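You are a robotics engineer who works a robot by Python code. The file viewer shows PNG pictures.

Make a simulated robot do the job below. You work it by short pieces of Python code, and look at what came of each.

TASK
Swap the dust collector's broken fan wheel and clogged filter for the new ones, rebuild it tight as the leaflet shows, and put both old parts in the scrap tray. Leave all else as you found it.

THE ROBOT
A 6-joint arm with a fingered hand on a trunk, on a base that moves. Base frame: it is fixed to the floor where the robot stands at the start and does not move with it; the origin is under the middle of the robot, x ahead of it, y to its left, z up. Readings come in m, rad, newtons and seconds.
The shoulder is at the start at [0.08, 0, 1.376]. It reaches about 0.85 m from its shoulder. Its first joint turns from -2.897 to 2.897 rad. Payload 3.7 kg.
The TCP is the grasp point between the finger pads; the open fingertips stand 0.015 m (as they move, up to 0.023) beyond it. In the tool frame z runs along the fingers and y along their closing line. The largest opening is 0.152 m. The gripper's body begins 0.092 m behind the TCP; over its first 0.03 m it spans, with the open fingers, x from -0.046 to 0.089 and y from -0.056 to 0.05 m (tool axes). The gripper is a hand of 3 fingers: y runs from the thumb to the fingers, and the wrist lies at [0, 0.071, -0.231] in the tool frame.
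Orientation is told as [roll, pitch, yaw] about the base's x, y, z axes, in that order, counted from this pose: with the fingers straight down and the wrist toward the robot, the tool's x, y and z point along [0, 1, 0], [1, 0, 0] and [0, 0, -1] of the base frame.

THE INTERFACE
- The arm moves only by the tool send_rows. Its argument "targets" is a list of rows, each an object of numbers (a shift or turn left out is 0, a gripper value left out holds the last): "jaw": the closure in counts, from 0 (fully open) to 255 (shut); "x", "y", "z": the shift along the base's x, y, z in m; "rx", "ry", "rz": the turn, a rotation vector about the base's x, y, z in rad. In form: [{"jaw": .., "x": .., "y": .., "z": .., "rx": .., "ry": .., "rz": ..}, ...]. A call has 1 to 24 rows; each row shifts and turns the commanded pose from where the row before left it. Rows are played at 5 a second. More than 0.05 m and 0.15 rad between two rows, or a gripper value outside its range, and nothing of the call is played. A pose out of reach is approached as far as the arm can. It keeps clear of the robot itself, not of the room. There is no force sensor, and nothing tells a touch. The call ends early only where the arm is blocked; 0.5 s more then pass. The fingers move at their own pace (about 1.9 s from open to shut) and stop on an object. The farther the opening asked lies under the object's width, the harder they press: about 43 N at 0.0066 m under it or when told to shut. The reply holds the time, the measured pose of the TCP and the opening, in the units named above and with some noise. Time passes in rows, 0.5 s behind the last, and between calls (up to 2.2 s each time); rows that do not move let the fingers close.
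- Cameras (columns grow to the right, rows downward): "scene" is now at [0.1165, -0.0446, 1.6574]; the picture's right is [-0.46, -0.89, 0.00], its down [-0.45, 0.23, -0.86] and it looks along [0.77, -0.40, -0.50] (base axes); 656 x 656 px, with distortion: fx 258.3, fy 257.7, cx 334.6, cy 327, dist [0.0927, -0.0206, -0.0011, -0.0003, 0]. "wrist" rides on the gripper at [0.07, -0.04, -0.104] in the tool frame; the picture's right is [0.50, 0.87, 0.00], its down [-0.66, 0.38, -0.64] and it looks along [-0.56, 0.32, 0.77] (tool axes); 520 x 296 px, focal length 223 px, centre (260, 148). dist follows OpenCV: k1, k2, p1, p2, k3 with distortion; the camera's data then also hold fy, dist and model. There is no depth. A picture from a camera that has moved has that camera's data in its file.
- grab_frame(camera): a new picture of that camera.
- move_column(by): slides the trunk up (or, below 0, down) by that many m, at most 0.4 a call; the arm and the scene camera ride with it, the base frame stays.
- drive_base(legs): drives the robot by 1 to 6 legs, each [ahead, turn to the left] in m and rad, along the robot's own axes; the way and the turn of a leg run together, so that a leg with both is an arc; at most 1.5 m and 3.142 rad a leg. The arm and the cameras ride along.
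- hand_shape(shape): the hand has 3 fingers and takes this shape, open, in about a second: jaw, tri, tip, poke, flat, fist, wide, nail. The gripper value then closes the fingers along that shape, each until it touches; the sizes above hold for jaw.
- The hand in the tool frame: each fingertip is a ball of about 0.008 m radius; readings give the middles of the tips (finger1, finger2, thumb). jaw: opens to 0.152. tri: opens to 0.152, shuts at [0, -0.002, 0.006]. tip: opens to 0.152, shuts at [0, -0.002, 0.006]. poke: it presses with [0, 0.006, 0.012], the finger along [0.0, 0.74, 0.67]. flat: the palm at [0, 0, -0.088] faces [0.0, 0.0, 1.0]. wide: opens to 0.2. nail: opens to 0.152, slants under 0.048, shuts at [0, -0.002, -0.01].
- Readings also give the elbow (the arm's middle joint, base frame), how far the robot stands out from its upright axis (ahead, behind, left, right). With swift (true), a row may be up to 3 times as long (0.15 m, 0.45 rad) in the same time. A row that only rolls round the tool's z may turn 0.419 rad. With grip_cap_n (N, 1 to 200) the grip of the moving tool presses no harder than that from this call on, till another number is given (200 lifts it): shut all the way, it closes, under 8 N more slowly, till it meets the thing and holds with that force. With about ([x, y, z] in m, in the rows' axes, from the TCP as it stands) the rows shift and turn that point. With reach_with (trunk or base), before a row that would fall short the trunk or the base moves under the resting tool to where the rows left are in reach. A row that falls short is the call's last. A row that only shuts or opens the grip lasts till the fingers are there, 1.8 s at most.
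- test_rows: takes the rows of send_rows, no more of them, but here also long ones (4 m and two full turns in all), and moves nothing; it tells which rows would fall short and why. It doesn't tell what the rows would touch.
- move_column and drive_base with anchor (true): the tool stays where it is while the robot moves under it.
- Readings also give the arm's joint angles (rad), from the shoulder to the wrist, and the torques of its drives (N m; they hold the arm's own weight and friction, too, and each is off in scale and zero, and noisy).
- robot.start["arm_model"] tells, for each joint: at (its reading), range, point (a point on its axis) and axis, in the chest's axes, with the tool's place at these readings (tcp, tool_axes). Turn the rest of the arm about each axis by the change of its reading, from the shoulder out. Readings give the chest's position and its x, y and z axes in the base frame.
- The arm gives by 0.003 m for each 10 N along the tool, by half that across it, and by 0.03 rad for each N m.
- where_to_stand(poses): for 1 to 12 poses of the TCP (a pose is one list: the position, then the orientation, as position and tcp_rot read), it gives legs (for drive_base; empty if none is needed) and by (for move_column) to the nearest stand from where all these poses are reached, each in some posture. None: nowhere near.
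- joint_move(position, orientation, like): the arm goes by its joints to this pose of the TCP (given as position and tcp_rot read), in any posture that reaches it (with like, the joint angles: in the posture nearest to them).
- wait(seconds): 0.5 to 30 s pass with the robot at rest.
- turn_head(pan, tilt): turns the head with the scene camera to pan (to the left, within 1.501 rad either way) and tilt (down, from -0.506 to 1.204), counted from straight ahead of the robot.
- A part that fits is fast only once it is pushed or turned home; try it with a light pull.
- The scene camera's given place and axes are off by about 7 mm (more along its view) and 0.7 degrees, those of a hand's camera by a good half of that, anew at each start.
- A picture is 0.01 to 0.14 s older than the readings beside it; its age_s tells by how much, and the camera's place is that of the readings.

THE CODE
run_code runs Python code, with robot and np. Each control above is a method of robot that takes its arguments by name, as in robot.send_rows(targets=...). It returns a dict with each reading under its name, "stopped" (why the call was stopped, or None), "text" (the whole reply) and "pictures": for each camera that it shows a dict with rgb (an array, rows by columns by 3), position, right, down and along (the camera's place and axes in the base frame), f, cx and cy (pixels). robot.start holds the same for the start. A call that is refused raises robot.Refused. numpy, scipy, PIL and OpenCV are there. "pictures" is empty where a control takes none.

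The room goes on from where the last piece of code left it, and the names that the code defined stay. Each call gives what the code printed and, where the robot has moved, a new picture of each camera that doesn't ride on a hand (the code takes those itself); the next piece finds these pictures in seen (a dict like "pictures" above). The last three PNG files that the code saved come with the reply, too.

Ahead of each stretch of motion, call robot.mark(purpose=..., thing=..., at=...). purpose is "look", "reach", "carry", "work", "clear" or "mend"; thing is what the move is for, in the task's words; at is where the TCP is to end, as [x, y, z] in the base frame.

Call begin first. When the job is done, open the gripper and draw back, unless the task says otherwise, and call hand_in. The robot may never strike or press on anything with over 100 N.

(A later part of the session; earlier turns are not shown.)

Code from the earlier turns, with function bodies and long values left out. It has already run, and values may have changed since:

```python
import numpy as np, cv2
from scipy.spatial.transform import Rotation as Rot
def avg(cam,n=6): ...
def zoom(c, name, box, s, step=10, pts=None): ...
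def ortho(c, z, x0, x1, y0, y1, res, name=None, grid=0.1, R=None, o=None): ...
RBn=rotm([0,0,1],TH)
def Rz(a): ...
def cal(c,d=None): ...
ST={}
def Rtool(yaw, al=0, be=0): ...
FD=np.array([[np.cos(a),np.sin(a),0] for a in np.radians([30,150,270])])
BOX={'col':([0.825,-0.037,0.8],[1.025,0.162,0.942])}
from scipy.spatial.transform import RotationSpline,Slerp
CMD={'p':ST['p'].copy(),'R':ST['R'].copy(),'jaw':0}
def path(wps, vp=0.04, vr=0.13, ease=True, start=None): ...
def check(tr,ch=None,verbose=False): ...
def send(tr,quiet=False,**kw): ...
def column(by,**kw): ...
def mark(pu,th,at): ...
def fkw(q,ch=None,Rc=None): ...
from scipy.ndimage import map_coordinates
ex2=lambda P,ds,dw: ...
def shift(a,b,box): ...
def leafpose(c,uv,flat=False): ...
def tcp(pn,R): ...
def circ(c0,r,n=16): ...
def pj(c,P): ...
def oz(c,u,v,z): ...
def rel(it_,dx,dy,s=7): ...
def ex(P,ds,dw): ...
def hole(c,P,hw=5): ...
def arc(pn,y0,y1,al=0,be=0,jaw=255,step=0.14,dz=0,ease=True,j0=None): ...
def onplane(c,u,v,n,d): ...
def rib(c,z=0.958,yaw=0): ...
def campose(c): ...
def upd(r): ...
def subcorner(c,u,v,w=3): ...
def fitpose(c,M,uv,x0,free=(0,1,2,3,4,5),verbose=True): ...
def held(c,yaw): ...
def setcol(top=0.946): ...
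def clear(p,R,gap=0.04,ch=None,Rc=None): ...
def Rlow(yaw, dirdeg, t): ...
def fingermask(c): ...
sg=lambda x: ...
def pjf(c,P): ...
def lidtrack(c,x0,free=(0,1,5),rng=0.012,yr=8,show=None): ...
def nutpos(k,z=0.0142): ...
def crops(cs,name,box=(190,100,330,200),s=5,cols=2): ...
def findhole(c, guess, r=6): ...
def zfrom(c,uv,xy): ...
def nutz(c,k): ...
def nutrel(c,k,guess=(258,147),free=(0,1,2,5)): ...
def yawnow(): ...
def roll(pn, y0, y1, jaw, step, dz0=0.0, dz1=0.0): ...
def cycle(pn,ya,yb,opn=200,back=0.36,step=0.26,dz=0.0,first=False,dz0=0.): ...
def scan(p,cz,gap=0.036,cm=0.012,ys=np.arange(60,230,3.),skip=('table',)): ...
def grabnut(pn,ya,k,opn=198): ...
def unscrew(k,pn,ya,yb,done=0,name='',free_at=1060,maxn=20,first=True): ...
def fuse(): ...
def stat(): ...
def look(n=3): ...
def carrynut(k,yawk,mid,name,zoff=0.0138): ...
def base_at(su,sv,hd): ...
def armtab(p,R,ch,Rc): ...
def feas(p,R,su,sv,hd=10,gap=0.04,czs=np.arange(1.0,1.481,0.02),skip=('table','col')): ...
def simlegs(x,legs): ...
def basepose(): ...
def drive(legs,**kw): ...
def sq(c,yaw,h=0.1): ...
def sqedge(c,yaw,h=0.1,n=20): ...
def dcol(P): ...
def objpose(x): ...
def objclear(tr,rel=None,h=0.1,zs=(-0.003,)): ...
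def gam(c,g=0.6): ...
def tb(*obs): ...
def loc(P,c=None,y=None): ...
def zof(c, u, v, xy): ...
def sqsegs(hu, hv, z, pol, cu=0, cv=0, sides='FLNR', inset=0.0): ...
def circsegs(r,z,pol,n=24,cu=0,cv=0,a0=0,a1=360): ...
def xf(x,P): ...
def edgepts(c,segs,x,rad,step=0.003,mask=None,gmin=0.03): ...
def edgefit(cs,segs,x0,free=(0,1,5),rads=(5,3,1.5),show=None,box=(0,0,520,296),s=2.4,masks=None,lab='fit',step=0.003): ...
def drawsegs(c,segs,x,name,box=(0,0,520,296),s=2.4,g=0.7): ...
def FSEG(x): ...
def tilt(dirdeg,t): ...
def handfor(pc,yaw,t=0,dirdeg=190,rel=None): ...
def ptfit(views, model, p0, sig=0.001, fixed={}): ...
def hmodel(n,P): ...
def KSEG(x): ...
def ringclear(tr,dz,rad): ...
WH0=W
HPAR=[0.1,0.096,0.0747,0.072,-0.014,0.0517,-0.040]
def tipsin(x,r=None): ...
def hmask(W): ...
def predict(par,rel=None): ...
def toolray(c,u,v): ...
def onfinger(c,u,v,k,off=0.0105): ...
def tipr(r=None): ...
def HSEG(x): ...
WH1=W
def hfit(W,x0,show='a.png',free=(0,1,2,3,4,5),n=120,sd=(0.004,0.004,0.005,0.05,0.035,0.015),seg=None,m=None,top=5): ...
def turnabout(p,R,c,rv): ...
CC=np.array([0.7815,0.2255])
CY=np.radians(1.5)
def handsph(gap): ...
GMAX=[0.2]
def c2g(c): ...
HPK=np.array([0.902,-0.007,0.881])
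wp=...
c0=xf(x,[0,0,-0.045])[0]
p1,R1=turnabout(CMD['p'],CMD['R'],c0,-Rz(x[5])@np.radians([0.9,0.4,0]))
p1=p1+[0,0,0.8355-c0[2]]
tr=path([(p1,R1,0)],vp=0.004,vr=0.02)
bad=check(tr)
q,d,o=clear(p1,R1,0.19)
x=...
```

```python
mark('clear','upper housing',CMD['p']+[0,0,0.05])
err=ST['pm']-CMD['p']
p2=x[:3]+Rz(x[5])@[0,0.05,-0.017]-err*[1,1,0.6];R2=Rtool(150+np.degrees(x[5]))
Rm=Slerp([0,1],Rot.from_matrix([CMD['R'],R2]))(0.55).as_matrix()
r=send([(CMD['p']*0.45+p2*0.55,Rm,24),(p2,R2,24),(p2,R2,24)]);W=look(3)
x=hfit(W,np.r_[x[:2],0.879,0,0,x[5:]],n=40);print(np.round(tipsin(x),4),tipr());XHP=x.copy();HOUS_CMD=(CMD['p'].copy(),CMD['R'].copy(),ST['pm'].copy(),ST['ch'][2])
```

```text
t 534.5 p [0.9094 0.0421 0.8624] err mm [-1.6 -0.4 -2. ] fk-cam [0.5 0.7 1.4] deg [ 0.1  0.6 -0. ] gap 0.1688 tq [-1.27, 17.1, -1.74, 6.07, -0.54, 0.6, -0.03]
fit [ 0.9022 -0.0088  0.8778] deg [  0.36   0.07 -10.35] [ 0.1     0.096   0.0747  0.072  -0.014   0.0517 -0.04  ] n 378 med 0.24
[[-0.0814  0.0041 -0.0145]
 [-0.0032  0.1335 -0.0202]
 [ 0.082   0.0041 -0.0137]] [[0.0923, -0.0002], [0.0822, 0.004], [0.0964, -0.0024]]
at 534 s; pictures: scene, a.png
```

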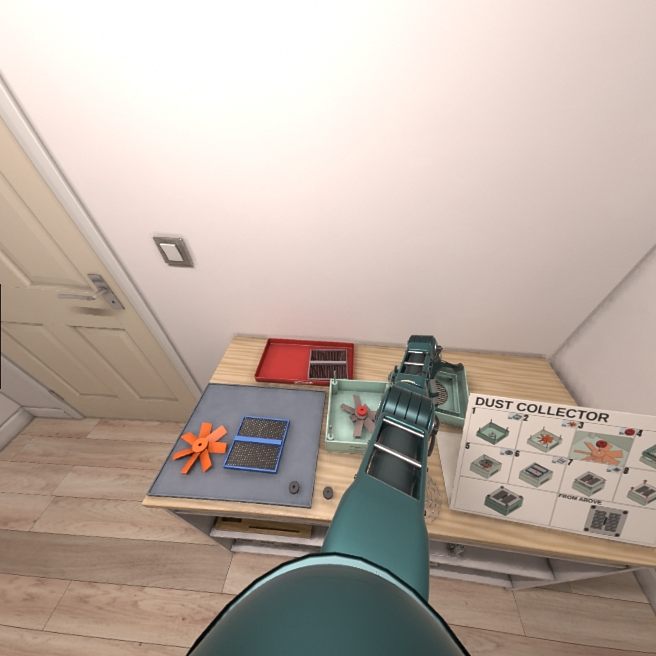

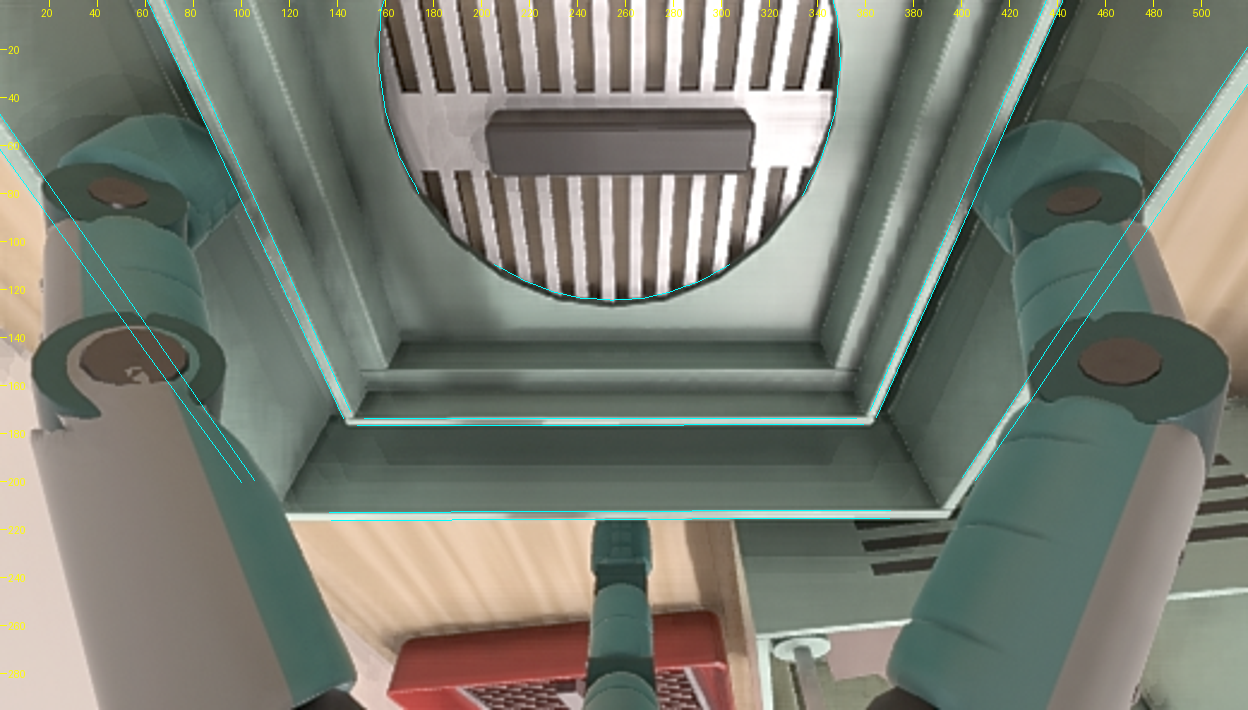

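```python
r=send([(p2,R2,28)]);W=look(3)
x=hfit(W,x,n=10);print(np.round(tipsin(x),4),tipr())
```

```text
t 535.2 p [0.9095 0.0423 0.8621] err mm [-1.4 -0.2 -2.3] fk-cam [0.6 0.9 1.3] deg [ 0.1  0.6 -0.1] gap 0.1789 tq [-1.35, 16.44, -1.58, 6.6, -0.36, 0.59, 0.07]
fit [ 0.9024 -0.0086  0.8776] deg [  0.38   0.08 -10.27] [ 0.1     0.096   0.0747  0.072  -0.014   0.0517 -0.04  ] n 376 med 0.25
[[-0.0863  0.0013 -0.0129]
 [-0.003   0.1492 -0.0143]
 [ 0.0835  0.0028 -0.0142]] [[0.098, -0.0019], [0.098, -0.0022], [0.0983, -0.002]]
at 535 s; pictures: scene, a.png
```

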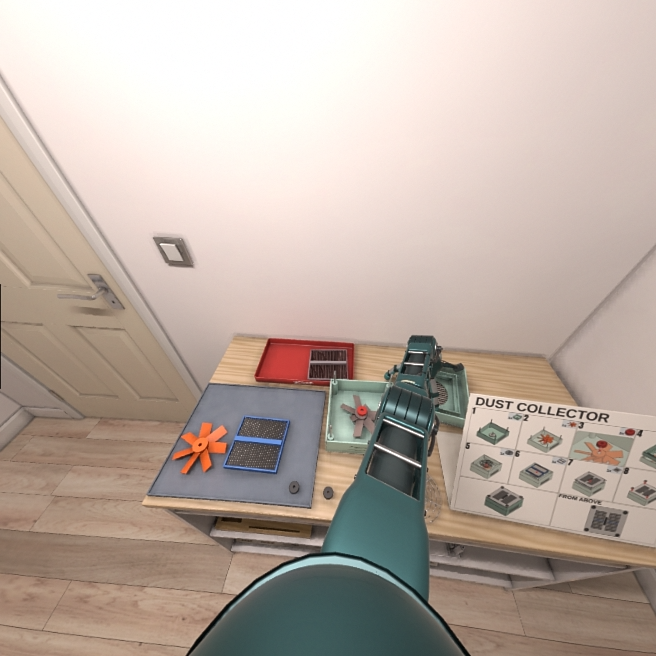

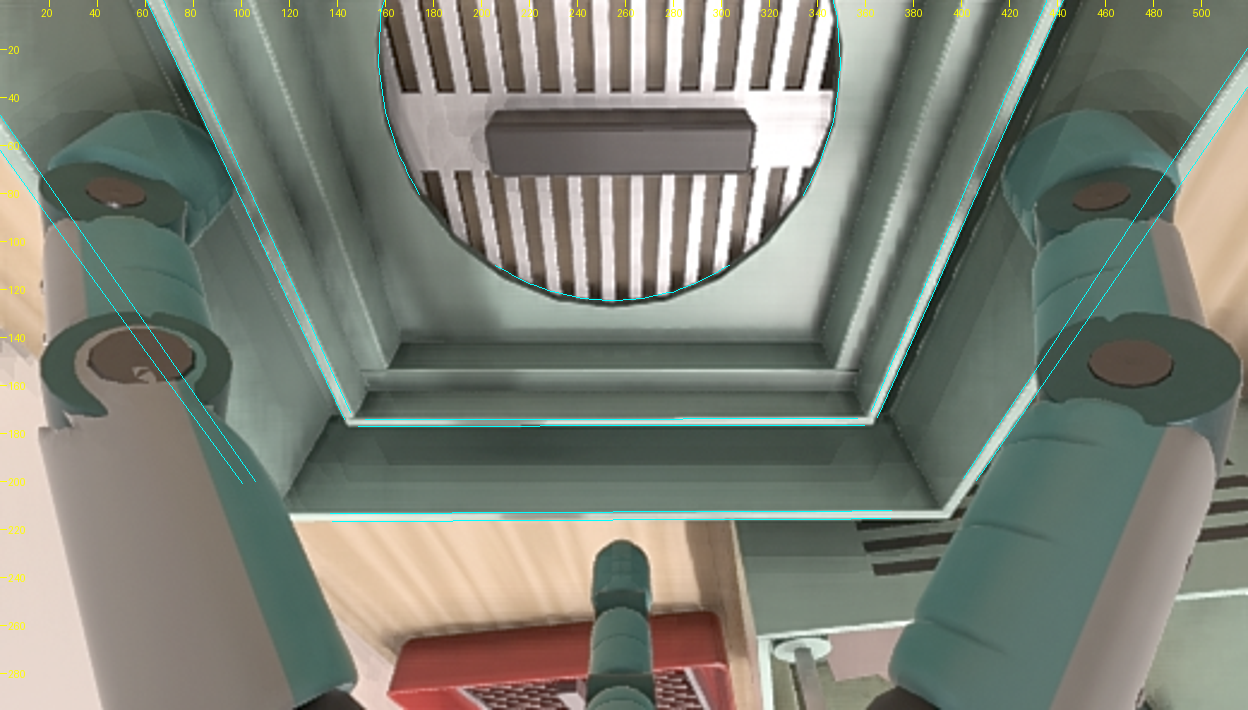

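```python
XHP=x.copy();HOUS_CMD=(CMD['p'].copy(),CMD['R'].copy(),ST['pm'].copy(),ST['ch'][2],CMD['jaw'])
BOX['hous']=([0.79,-0.12,0.83],[1.015,0.10,0.88])
setcol(0.86)
for cz in (1.333,1.38,1.42,1.45,1.475):
    print(cz,scan([0.781,0.2255,0.891],cz,gap=0.04,ys=np.arange(-30,190,3.),skip=('table','col')))
zoom(gam(WH1,.7),'a.png',(205,5,310,100),10,10);zoom(gam(WH0,.7),'b.png',(225,60,295,125),14,10)
print(WH1['position'],WH0['position'])
```

```text
1.333 [[84, 162], [186, 189]]
1.38 [[69, 165], [183, 189]]
1.42 [[51, 165], [183, 189]]
1.45 [[33, 165], [183, 189]]
1.475 [[54, 165], [183, 189]]
[ 0.80096629 -0.01675435  1.02038042] [ 0.79289458 -0.07353292  1.08765079]
at 535 s; pictures: a.png, b.png
```

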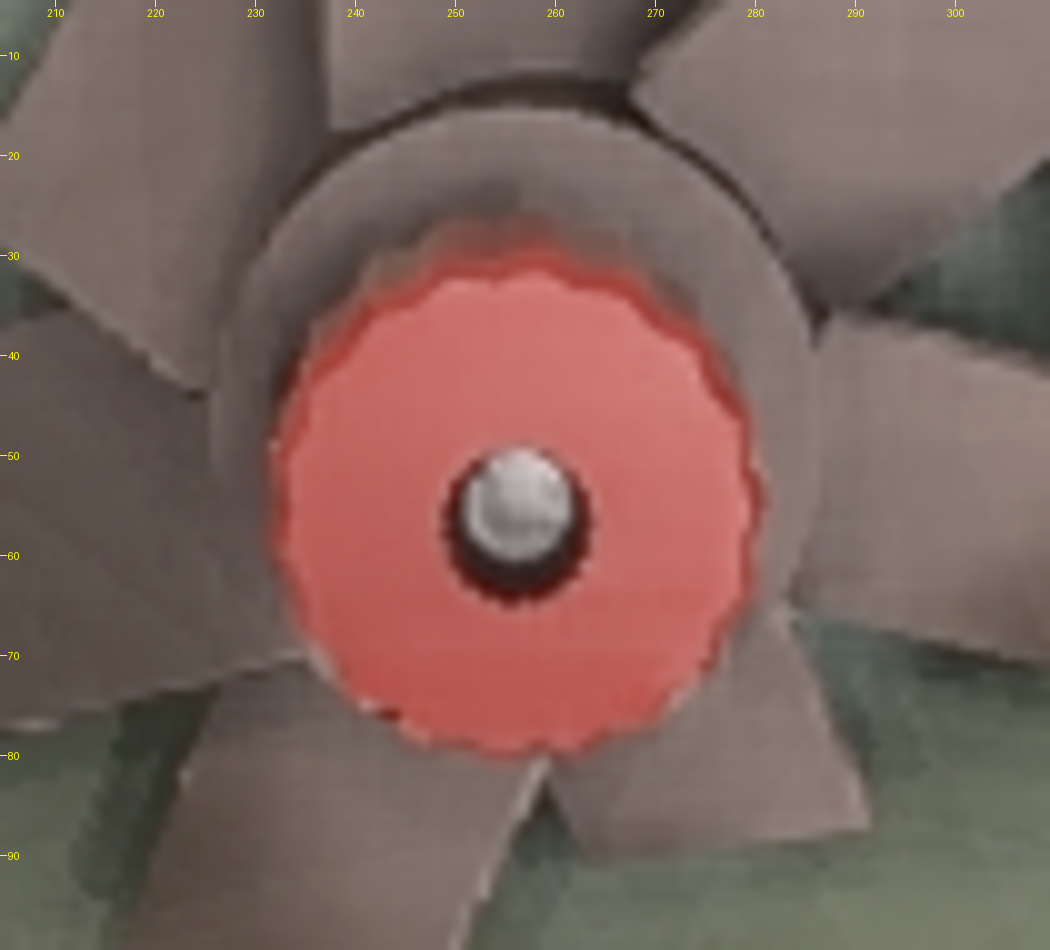

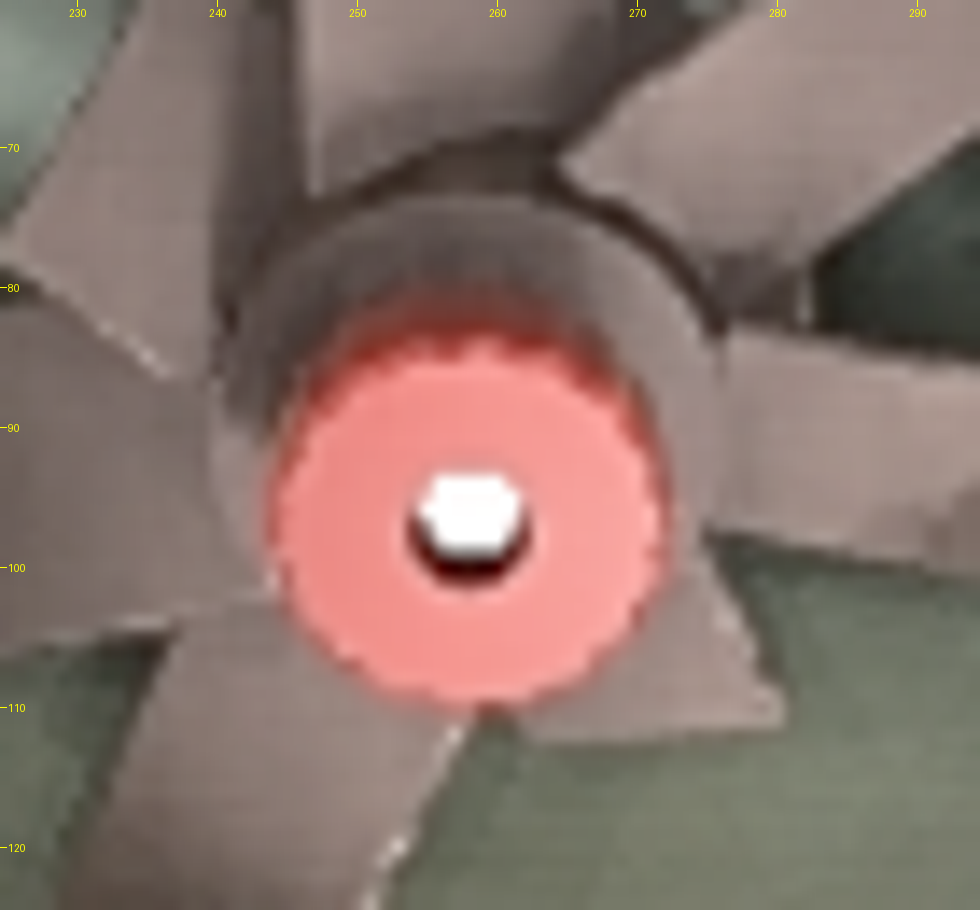

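```python
def vw(gap): return 255*(1-gap/GMAX[0])
def jw(j): return vw(0.152*(1-j/255))   # a jaw-shape value in the present shape
column(0.117)
W=look(3);x=hfit(W,XHP,n=10);XHP2=x.copy()
mark('reach','hub nut',[0.781,0.2255,0.891])
p0=CMD['p'].copy()
tr=path([([0.87,0.11,0.995],Rtool(122),90),([0.80,0.205,0.98],Rtool(75),170),([0.782,0.227,0.945],Rtool(45),jw(185)),([0.782,0.227,0.92],Rtool(36),jw(185))],vp=[0.04,0.04,0.03,0.015]);setcol(0.86);bad=check(tr)
def studclear(tr):
    m=(9,0)
    for i,(p,R,j) in enumerate(tr):
        H=handsph(c2g(j));P=H[:,:3]@R.T+p
        for s in sq(CC,np.degrees(CY),0.087):
            dd=np.hypot(np.linalg.norm(P[:,:2]-s[:2],axis=1),np.maximum(0,P[:,2]-0.955))-H[:,3]-0.004;m=min(m,(round(float(dd.min()),3),i))
        L=(P-np.r_[CC,0])@Rz(CY);e=np.abs(np.abs(L[:,:2]).max(1)-0.098);dd=np.hypot(e,np.maximum(0,P[:,2]-0.898))-H[:,3]-0.002;m=min(m,(round(float(dd.min()),3),i))
    print('studs/walls',m)
studclear(tr)
k=int(np.argmin([np.linalg.norm(t[0]-[0.80,0.205,0.98]) for t in tr]))+1
if not bad:
    r=send(tr[:k]);WN1=look(5);r=send(path([([0.782,0.227,0.945],Rtool(45),jw(185)),tr[-1]],vp=[0.03,0.015]));WN2=look(5);print(tipr())
    zoom(gam(WN1,.8),'a.png',(0,0,520,296),2.4,20);zoom(gam(WN2,.8),'b.png',(0,0,520,296),2.4,20)
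```

```text
t 537.3 p [0.9091 0.0425 0.9779] err mm [-1.8  0.  -2. ] fk-cam [-2.2  0.7 -0.9] deg [ 0.1  0.3 -0.1] gap 0.1798 tq [-1.26, 16.42, -1.52, 6.84, -0.22, 0.52, -0.01]
fit [ 0.9018 -0.008   0.8764] deg [  0.58   0.14 -10.35] [ 0.1     0.096   0.0747  0.072  -0.014   0.0517 -0.04  ] n 441 med 0.21
rows 16 bad [10, 11, 12, 13, 14, 15] d 0.534..0.590 maxdq 0.24 {'armleaf': (0.14, 0), 'handleaf': (0.066, 0), 'wall': (0.123, 0), 'table': (0.071, 15), 'col': (0.045, 15), 'armcol': (0.234, 15), 'tN': (0.096, 15), 'tF': (0.218, 0), 'tR': (0.096, 15), 'tL': (0.331, 15), 'hous': (0.095, 0)}
studs/walls (0.039, 5)
at 537 s; pictures: scene, a.png
```

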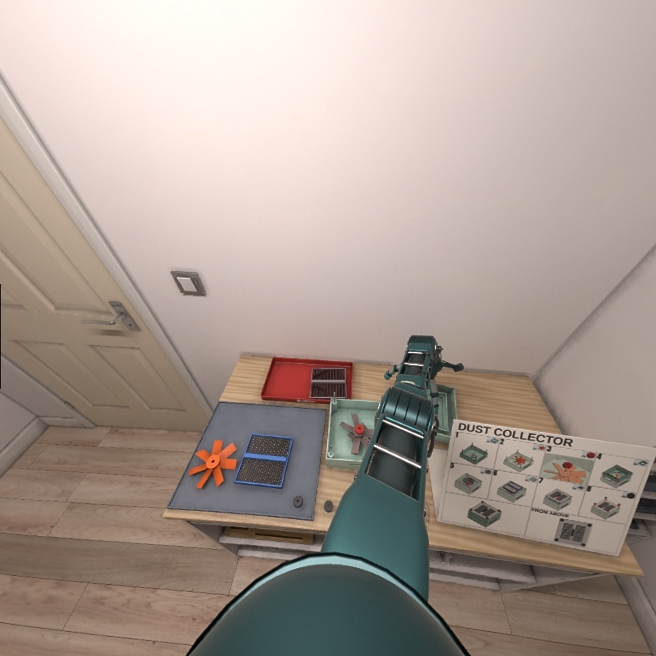

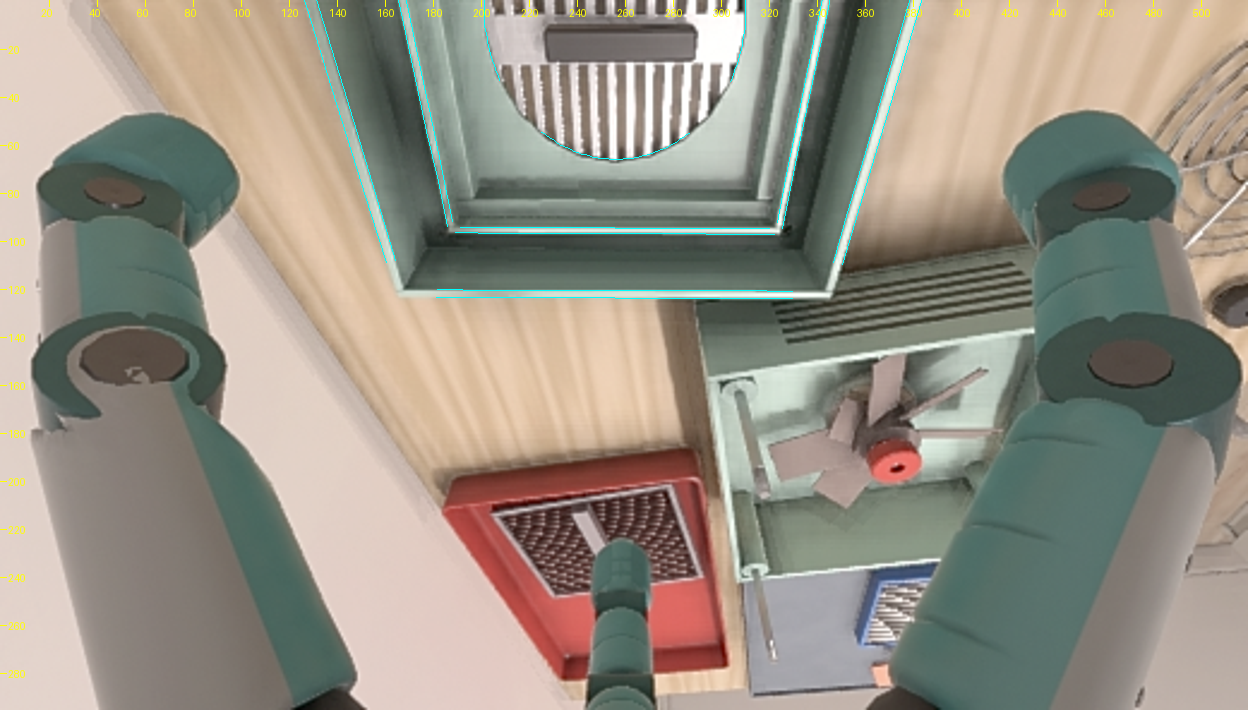

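```python
WN0=W
for z in (0.98,0.95,0.92,0.905,0.891): print(z,scan([0.781,0.2255,z],ST['ch'][2],gap=0.04,ys=np.arange(-30,190,2.),skip=('table','col')))
tr=path([([0.87,0.11,0.995],Rtool(122),90),([0.80,0.205,0.975],Rtool(88),170),([0.782,0.227,0.945],Rtool(68),jw(185)),([0.782,0.227,0.915],Rtool(52),jw(185))],vp=[0.04,0.04,0.03,0.015]);bad=check(tr);studclear(tr)
k=int(np.argmin([np.linalg.norm(t[0]-[0.80,0.205,0.975]) for t in tr]))+1
if not bad:
    r=send(tr[:k]);WN1=look(5);r=send(path([([0.782,0.227,0.945],Rtool(68),jw(185)),tr[-1]],vp=[0.03,0.015]));WN2=look(5);print(tipr())
    zoom(gam(WN1,.8),'a.png',(0,0,520,296),2.4,20);zoom(gam(WN2,.8),'b.png',(0,0,520,296),2.4,20)
```

```text
0.98 [[76, 164], [184, 188]]
0.95 [[66, 164], [184, 188]]
0.92 [[50, 166], [182, 188]]
0.905 [[-30, -30], [18, 166], [182, 188]]
0.891 [[34, 166], [182, 188]]
rows 13 bad [] d 0.525..0.590 maxdq 0.24 {'armleaf': (0.14, 0), 'handleaf': (0.066, 0), 'wall': (0.123, 0), 'table': (0.066, 12), 'col': (0.041, 12), 'armcol': (0.229, 12), 'tN': (0.086, 12), 'tF': (0.218, 0), 'tR': (0.086, 12), 'tL': (0.338, 12), 'hous': (0.093, 4)}
studs/walls (0.037, 4)
t 539.4 p [0.7949 0.207  0.9718] err mm [-1.4 -2.6 -0.1] fk-cam [-2.7  1.4 -2.1] deg [-0.1  0.  -0.1] gap 0.0746 tq [-1.07, 12.61, -1.96, 5.73, -0.6, 0.08, 0.0]
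t 541.1 p [0.7799 0.2269 0.9132] err mm [-2.1 -0.1 -1.8] fk-cam [-2.1 -0.7  0. ] deg [ 0.2 -0.  -0.1] gap 0.0406 tq [-0.9, 12.91, -1.64, 6.0, -0.55, -0.23, -0.01]
[[0.0289, 0.0064], [0.0282, 0.0057], [0.0291, 0.0071]]
at 541 s; pictures: scene, a.png, b.png
```

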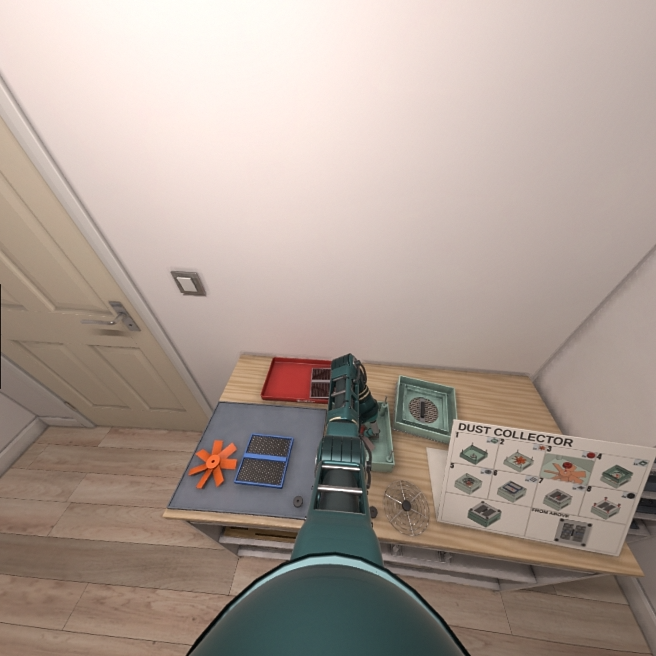

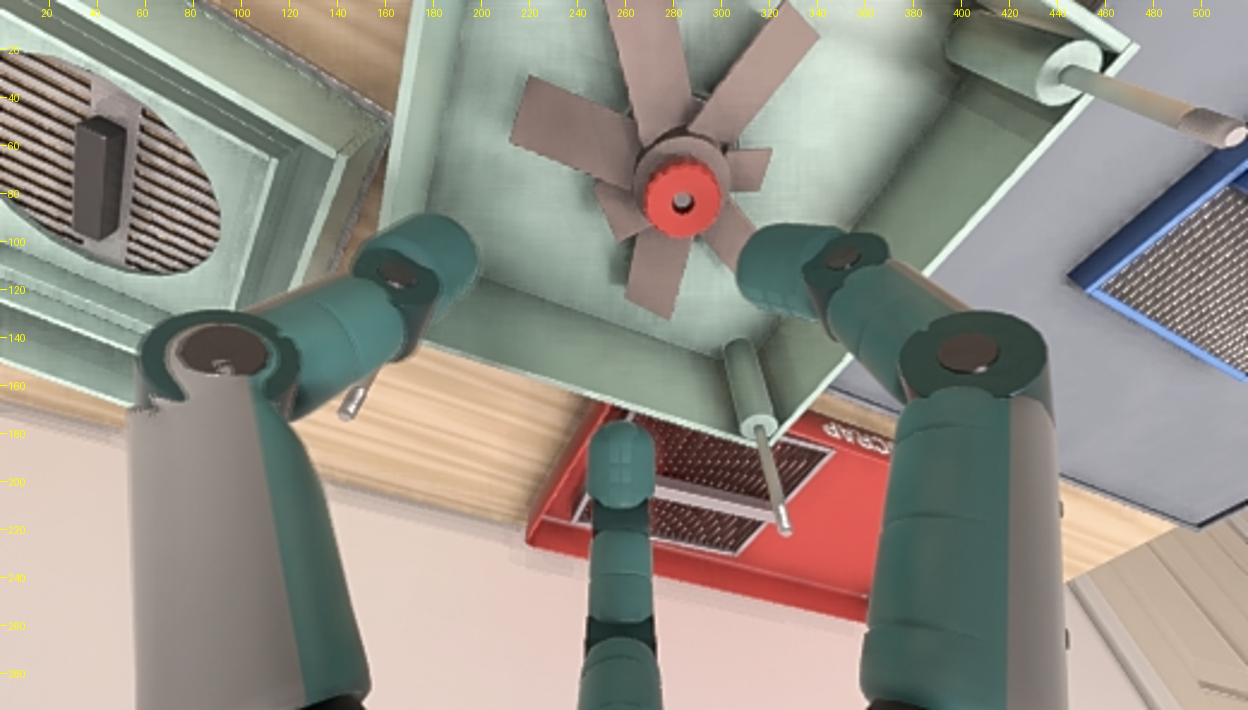

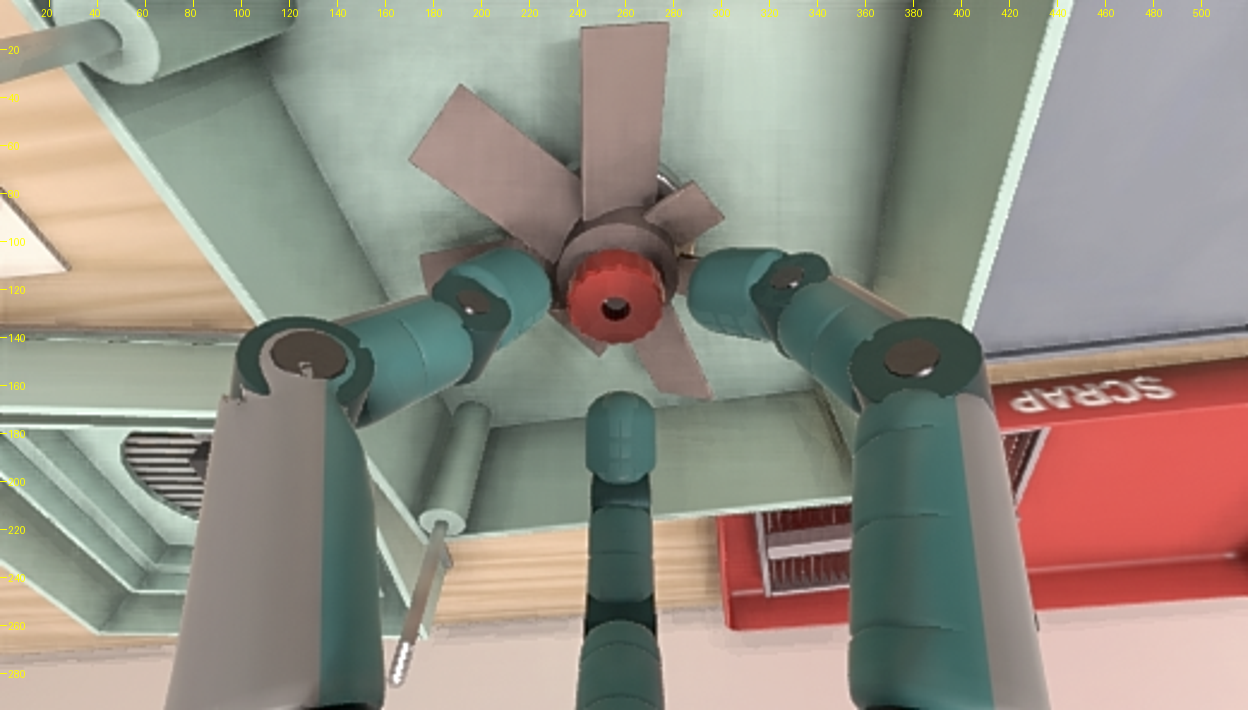

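```python
h2=findhole(WN2,(256,128),3);h1=findhole(WN1,(284,84),3);print(h1,h2)
P,res=tb((WN2,*h2),(WN1,*h1),(WN0,373.7,194.3));print('nut',P,res)
for n,o in {'sFR':[(WN1,144,172),(WN2,164.5,283.5),(WN0,319,205.5)],'sFL':[(WN1,327,221),(WN0,322.5,274)],'bossFR':[(WN2,183.7,217),(WN0,307.5,160.5)],'bossFL':[(WN1,315.5,177.5),(WN0,315,237)]}.items():
    Q,res=tb(*o);print(n,np.round(Q,4),res)
print('NL',oz(WN1,515.5,55,0.955))
zoom(gam(WN2,.7),'a.png',(205,60,310,160),10,10);zoom(gam(WN0,.7),'b.png',(315,135,425,220),11,10)
```

```text
(np.float64(284.0), np.float64(84.5)) (np.float64(255.5), np.float64(129.0))
nut [0.78009758 0.2250351  0.89108694] [array([-0.2, -0.3]), array([-0.1,  0. ]), array([-0.1,  0.2])]
sFR [0.8674 0.1423 0.9552] [array([0.6, 0.3]), array([-0.6,  0.2]), array([-0. , -0.3])]
sFL [0.8631 0.3132 0.9552] [array([-0.1, -0.5]), array([-0.1,  0.4])]
bossFR [0.8688 0.1406 0.8956] [array([-0.9, -1. ]), array([-0.6,  0.9])]
bossFL [0.8628 0.3126 0.8986] [array([-0. , -0.1]), array([-0.,  0.])]
NL [0.69059516 0.30991756 0.955     ]
at 541 s; pictures: a.png, b.png
```

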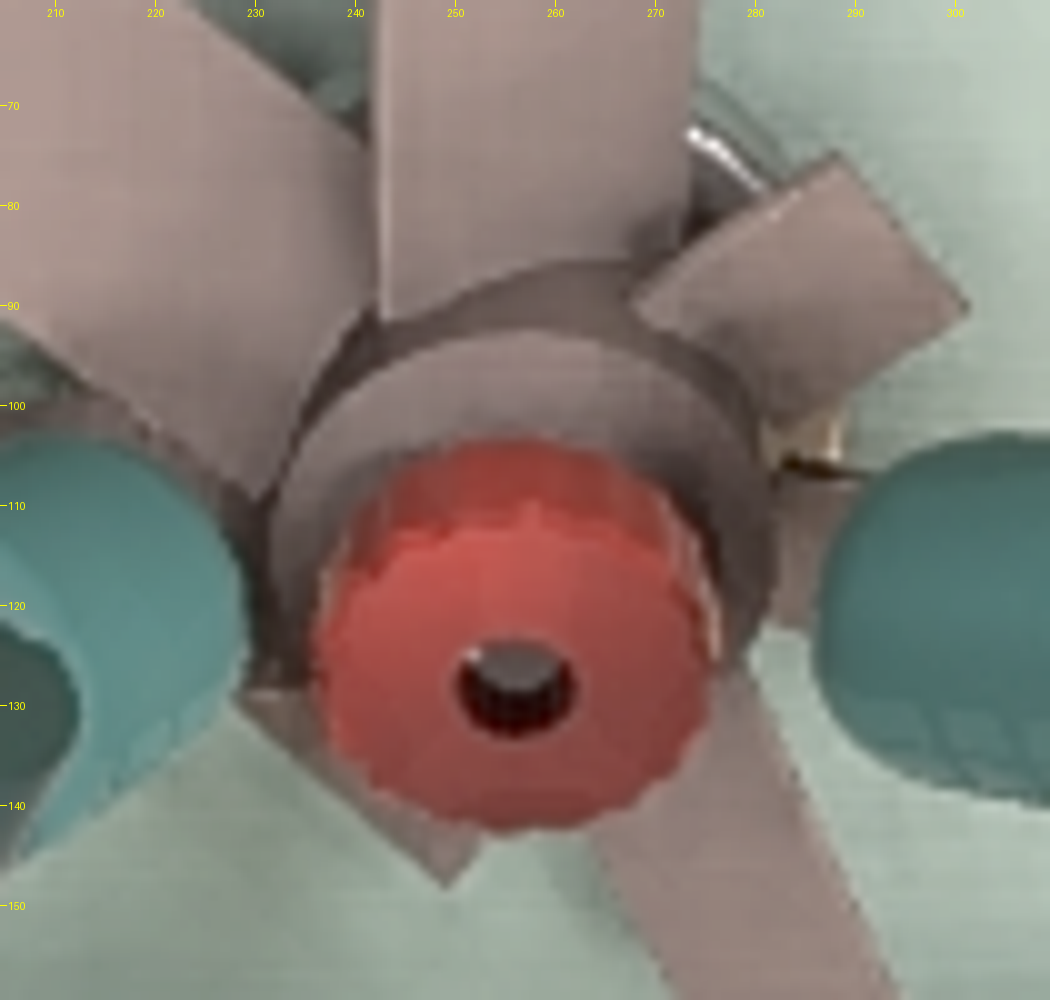

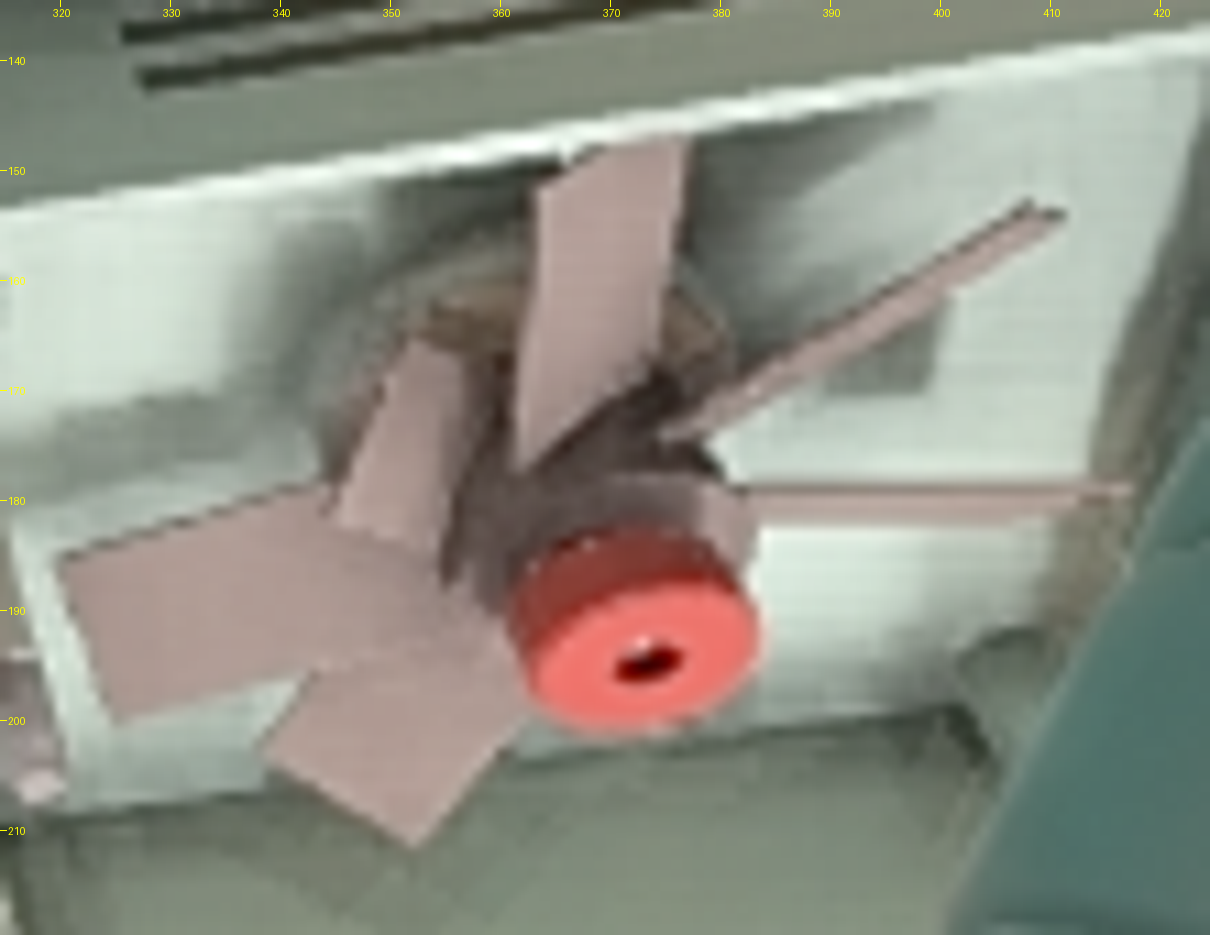

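```python
print([oz(WN2,u,v,0.891) for u,v in [(235.7,127),(275.7,127)]], zof(WN2,255.8,103,oz(WN2,255.8,112.5,0.891)[:2]))
CC=np.array([0.7792,0.2260]);CY=np.radians(1.3);setcol(0.86)
pn=np.array([0.7815,0.2255,0.8880]);OPN=jw(191)
mark('reach','hub nut',tcp(pn,Rtool(38)))
tr=path([(tcp(pn,Rtool(38)),Rtool(38),OPN)],vp=0.008,vr=0.1);bad=check(tr)
r=send(tr);W0=look(3);print(findhole(W0,(257,146),5),tipr())
zoom(gam(W0,.8),'a.png',(140,20,380,220),5,20)
```

```text
[array([0.77682013, 0.21179407, 0.891     ]), array([0.78074989, 0.2392507 , 0.891     ])] (np.float64(0.8782), np.float64(0.2))
rows 4 bad [] d 0.580..0.597 maxdq 0.10 {'armleaf': (0.23, 3), 'handleaf': (0.168, 0), 'wall': (0.218, 3), 'table': (0.045, 3), 'col': (0.02, 3), 'armcol': (0.208, 3), 'tN': (0.082, 2), 'tF': (0.247, 0), 'tR': (0.081, 3), 'tL': (0.327, 3), 'hous': (0.097, 0)}
t 542.2 p [0.7799 0.2267 0.8949] err mm [-1.6  1.2  0.9] fk-cam [-0.9  1.3 -0.8] deg [ 0.  -0.1 -0. ] gap 0.0385 tq [-0.85, 13.09, -1.7, 5.56, -0.44, -0.3, 0.01]
(np.float64(258.5), np.float64(146.25)) [[0.027, 0.0064], [0.028, 0.0057], [0.0278, 0.0061]]
at 542 s; pictures: scene, a.png
```

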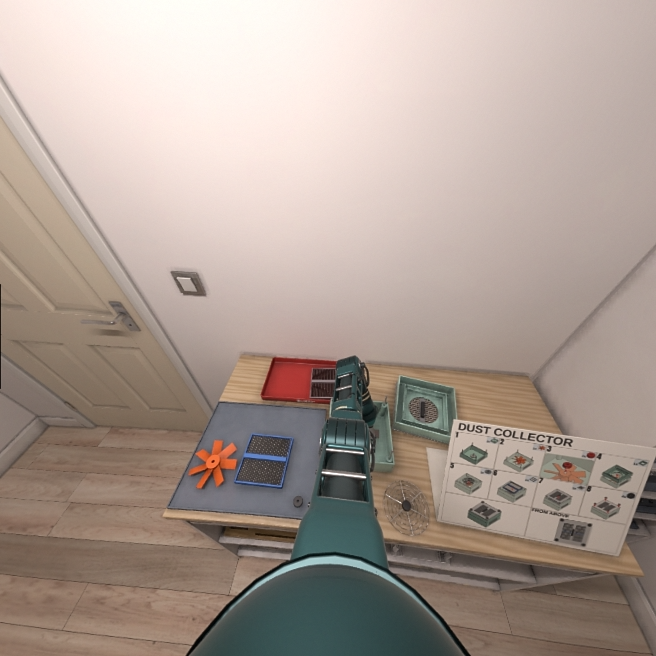

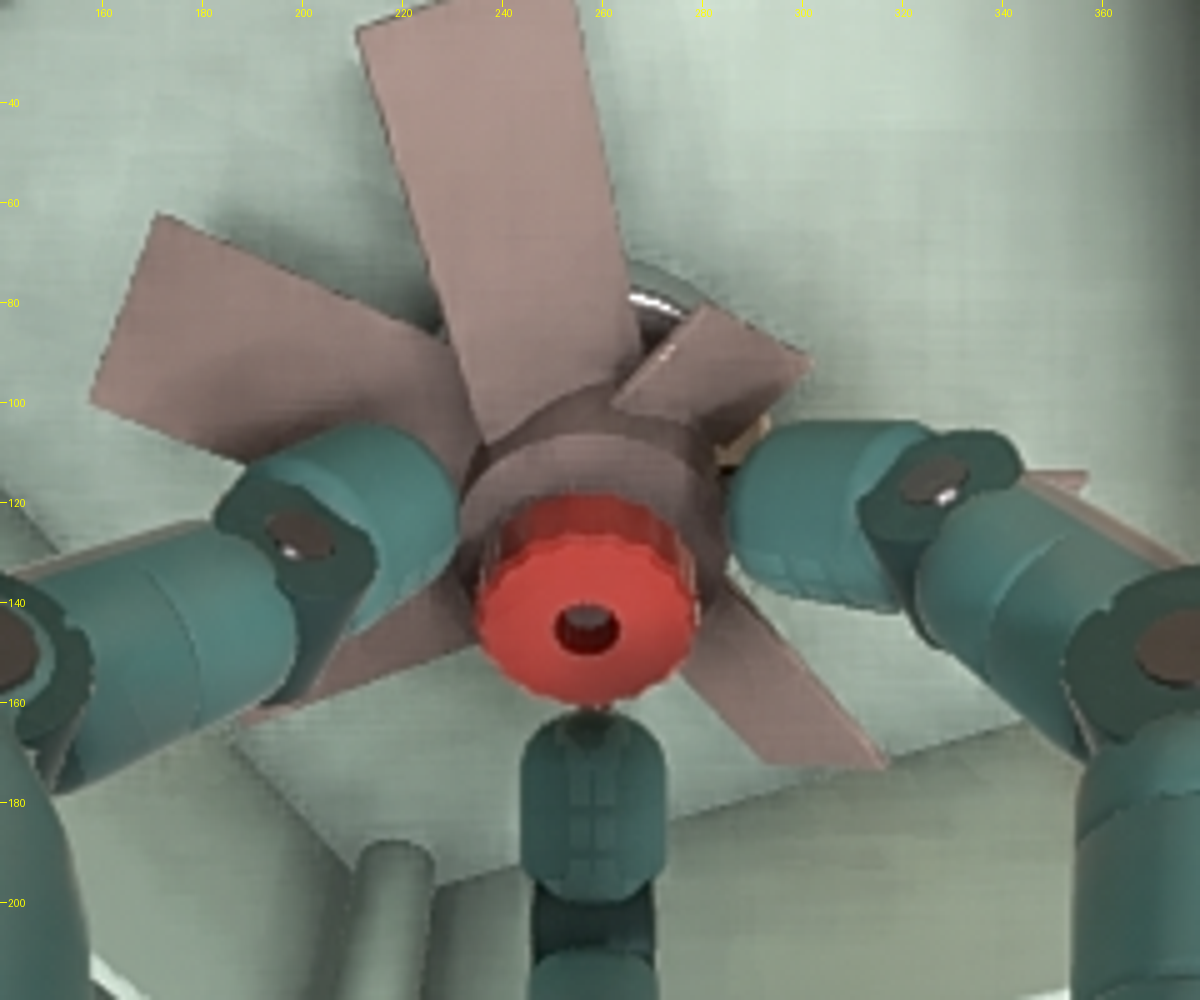

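```python
def findhole(c,guess,r=6,k=1.0):
    g=c['rgb'].astype(np.float32).mean(2) if k==1.0 else c['rgb'][...,0].astype(np.float32);u0,v0=guess;best=None
    an=np.linspace(0,2*np.pi,32,endpoint=False)
    for du in np.arange(-r,r+.1,.25):
        for dv in np.arange(-r,r+.1,.25):
            u,v=u0+du,v0+dv
            i=map_coordinates(g,[v+(4*k-1)*np.sin(an),u+(4.85*k-1.15)*np.cos(an)],order=1);o=map_coordinates(g,[v+(4*k+1)*np.sin(an),u+(4.85*k+1.15)*np.cos(an)],order=1)
            s=np.sort(np.log(o+8)-np.log(i+8))[8:].mean()
            if best is None or s>best[0]: best=(s,u,v)
    return best[1:]
print(findhole(W0,(257,146),4,1.33))
pn=np.array([0.7810,0.2250,0.8868]);mark('work','hub nut: unscrew',tcp(pn,Rtool(163)))
r=send([(tcp(pn,Rtool(38)),Rtool(38),OPN),(tcp(pn,Rtool(38)),Rtool(38),255)],grip_cap_n=8);Wa=look(3);print(tipr())
tr=roll(pn,38,163,255,0.26);bad=check(tr)
r=send(tr);Wb=look(3);print(tipr(),findhole(Wb,(257,146),4,1.33))
for c,n in ((Wa,'a.png'),(Wb,'b.png')): ortho(cal(c),0.875,0.68,0.88,0.125,0.325,0.0003,n,0.02,R=RBn,o=np.zeros(3))
crops([Wa,Wb],'c.png',box=(215,105,300,180),s=8)
```

```text
(np.float64(257.0), np.float64(145.25))
t 543.7 p [0.7783 0.2261 0.8919] err mm [-2.7  1.1 -0.9] fk-cam [-2.   0.  -0.6] deg [-0.  -0.   0.1] gap 0.0207 tq [-1.65, 14.48, -1.73, 5.67, -0.28, -0.1, 0.05]
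[[0.0178, 0.0048], [0.0214, 0.0062], [0.0162, 0.007]]
rows 10 bad [] d 0.500..0.592 maxdq 0.29 {'armleaf': (0.203, 9), 'handleaf': (0.118, 7), 'wall': (0.225, 0), 'table': (0.043, 0), 'col': (0.018, 0), 'armcol': (0.2, 6), 'tN': (0.084, 2), 'tF': (0.253, 1), 'tR': (0.084, 2), 'tL': (0.335, 6), 'hous': (0.086, 3)}
t 546.1 p [0.7826 0.2233 0.8933] err mm [ 1.6 -1.7  0.5] fk-cam [-1.1  1.3 -0.2] deg [-0.3 -0.1 -0. ] gap 0.0194 tq [-2.29, 6.94, -1.77, 6.27, 0.62, -0.08, 0.1]
[[0.0178, 0.0048], [0.021, 0.0062], [0.0156, 0.007]] (np.float64(259.5), np.float64(149.75))
at 546 s; pictures: scene, a.png, b.png, c.png
```

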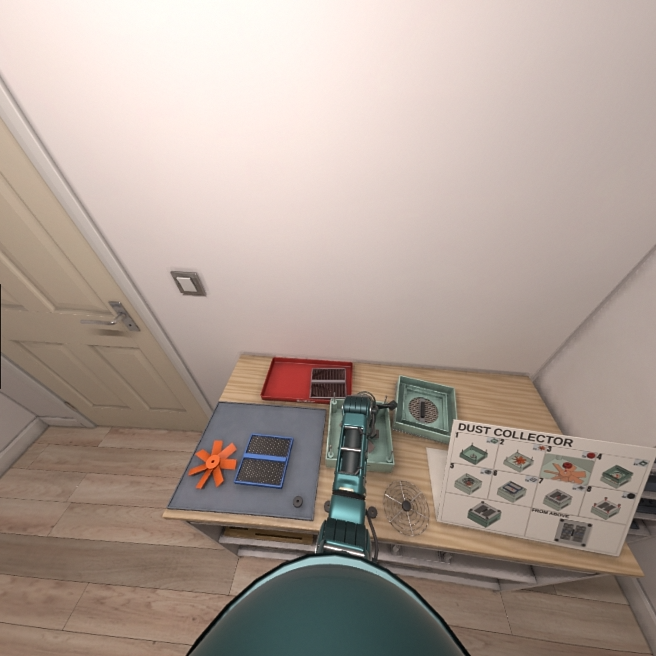

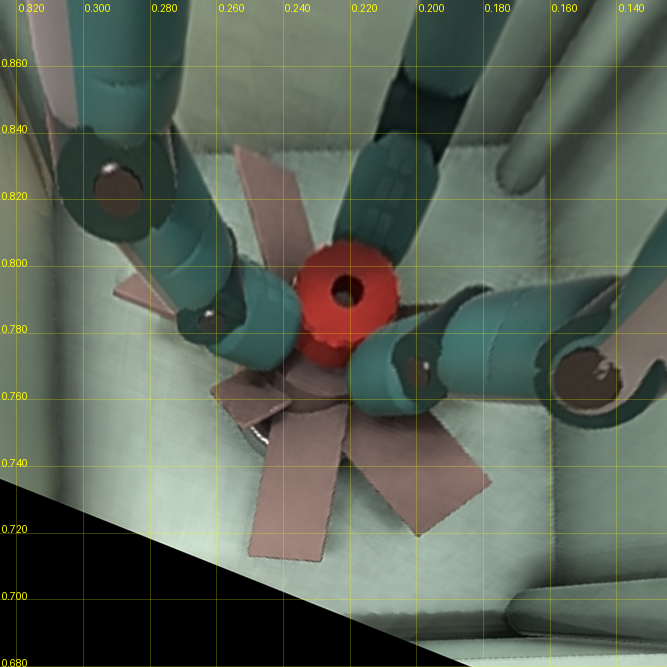

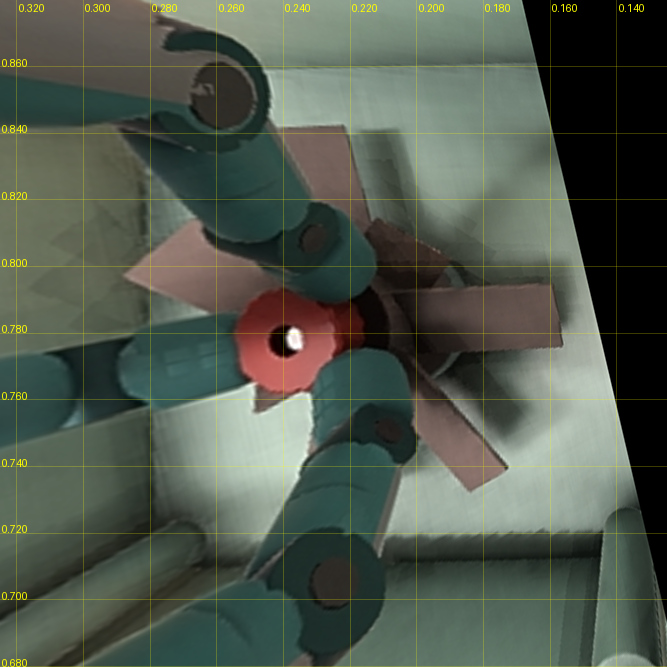

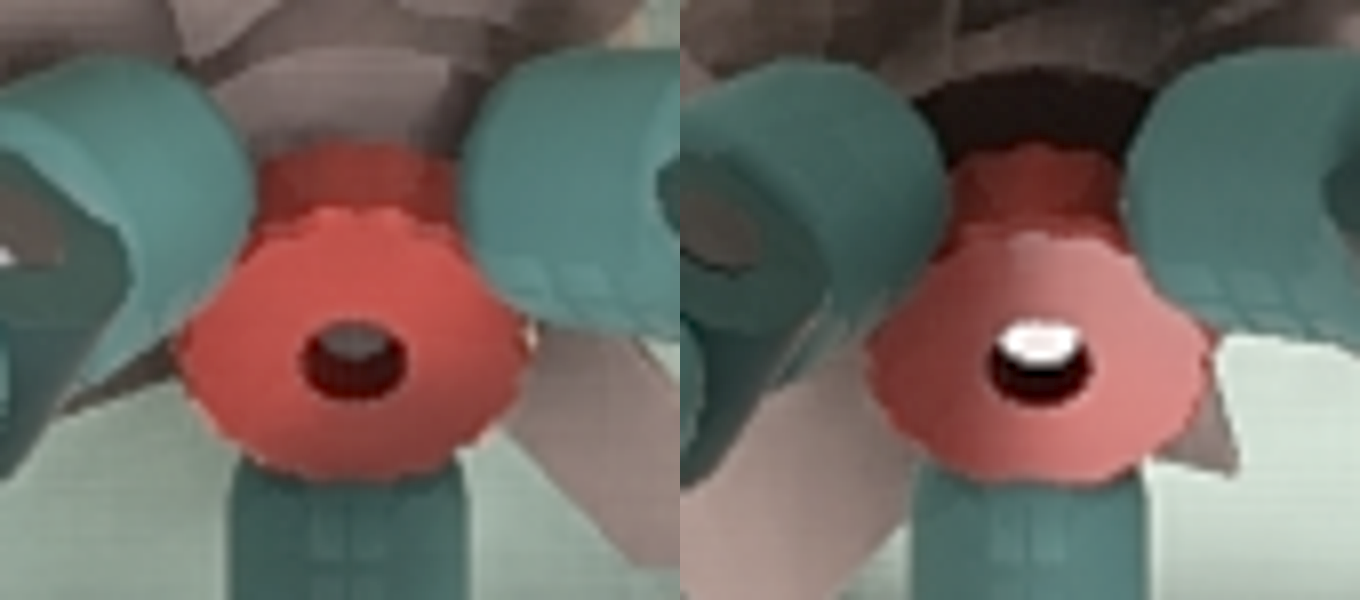

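```python
def strokes(pn,ya,yb,done,n,opn,k=1.0,free_at=1060,cap=8,pitch=0.001,first=False,guess=(258,147)):
    out=[];pn=np.array(pn,float);z0=pn[2]
    for i in range(n):
        pn[2]=z0+done/360*pitch;done+=yb-ya;pull=yb>ya and done>free_at
        r=send(cycle(pn,ya,yb,opn=opn,dz=0.003 if pull else 0,first=first and i==0),quiet=True,grip_cap_n=cap)
        ST['pm']=(2*fkw(np.array(r['joint angles']))[0]+ST['p']+ST['pr'])/4;e=(ST['pm']-CMD['p'])*1e3;uv=findhole(ST['w'],guess,4,k)
        print(i,done,'err',np.round(e,1),'gap',r['finger_gap'],'hole',np.round(uv,1),'tq',r['joint torques'][1],r['joint torques'][3],r['joint torques'][6],[t[0] for t in tipr()]);out.append(ST['w'])
        if r['stopped'] or r['finger_gap']<0.016 or np.abs(e[:2]).max()>4: print('CHECK');break
        if pull and e[2]>-1.0: print('free?');break
    return out,done
PNH=np.array([0.7818,0.2247,0.8872])
outs,done=strokes(PNH,38,163,125,4,OPN,k=1.33)
crops([Wb]+outs,'c.png',box=(215,105,300,180),s=5,cols=3)
```

```text
0 250 err [ 1.1  0.2 -0.2] gap 0.0222 hole [260.2 147. ] tq 8.66 6.87 -0.19 [0.0192, 0.0203, 0.0177]
1 375 err [0.5 1.4 0.1] gap 0.022 hole [260.  146.8] tq 8.51 6.39 -0.34 [0.0192, 0.0203, 0.0177]
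2 500 err [ 0.3 -0.6 -0. ] gap 0.0211 hole [258.5 148.5] tq 8.44 7.1 -0.22 [0.0201, 0.0205, 0.0177]
3 625 err [ 1.  -0.  -0.2] gap 0.0216 hole [259.8 147.5] tq 7.99 6.64 -0.28 [0.0195, 0.0197, 0.0177]
at 572 s; pictures: scene, c.png
```

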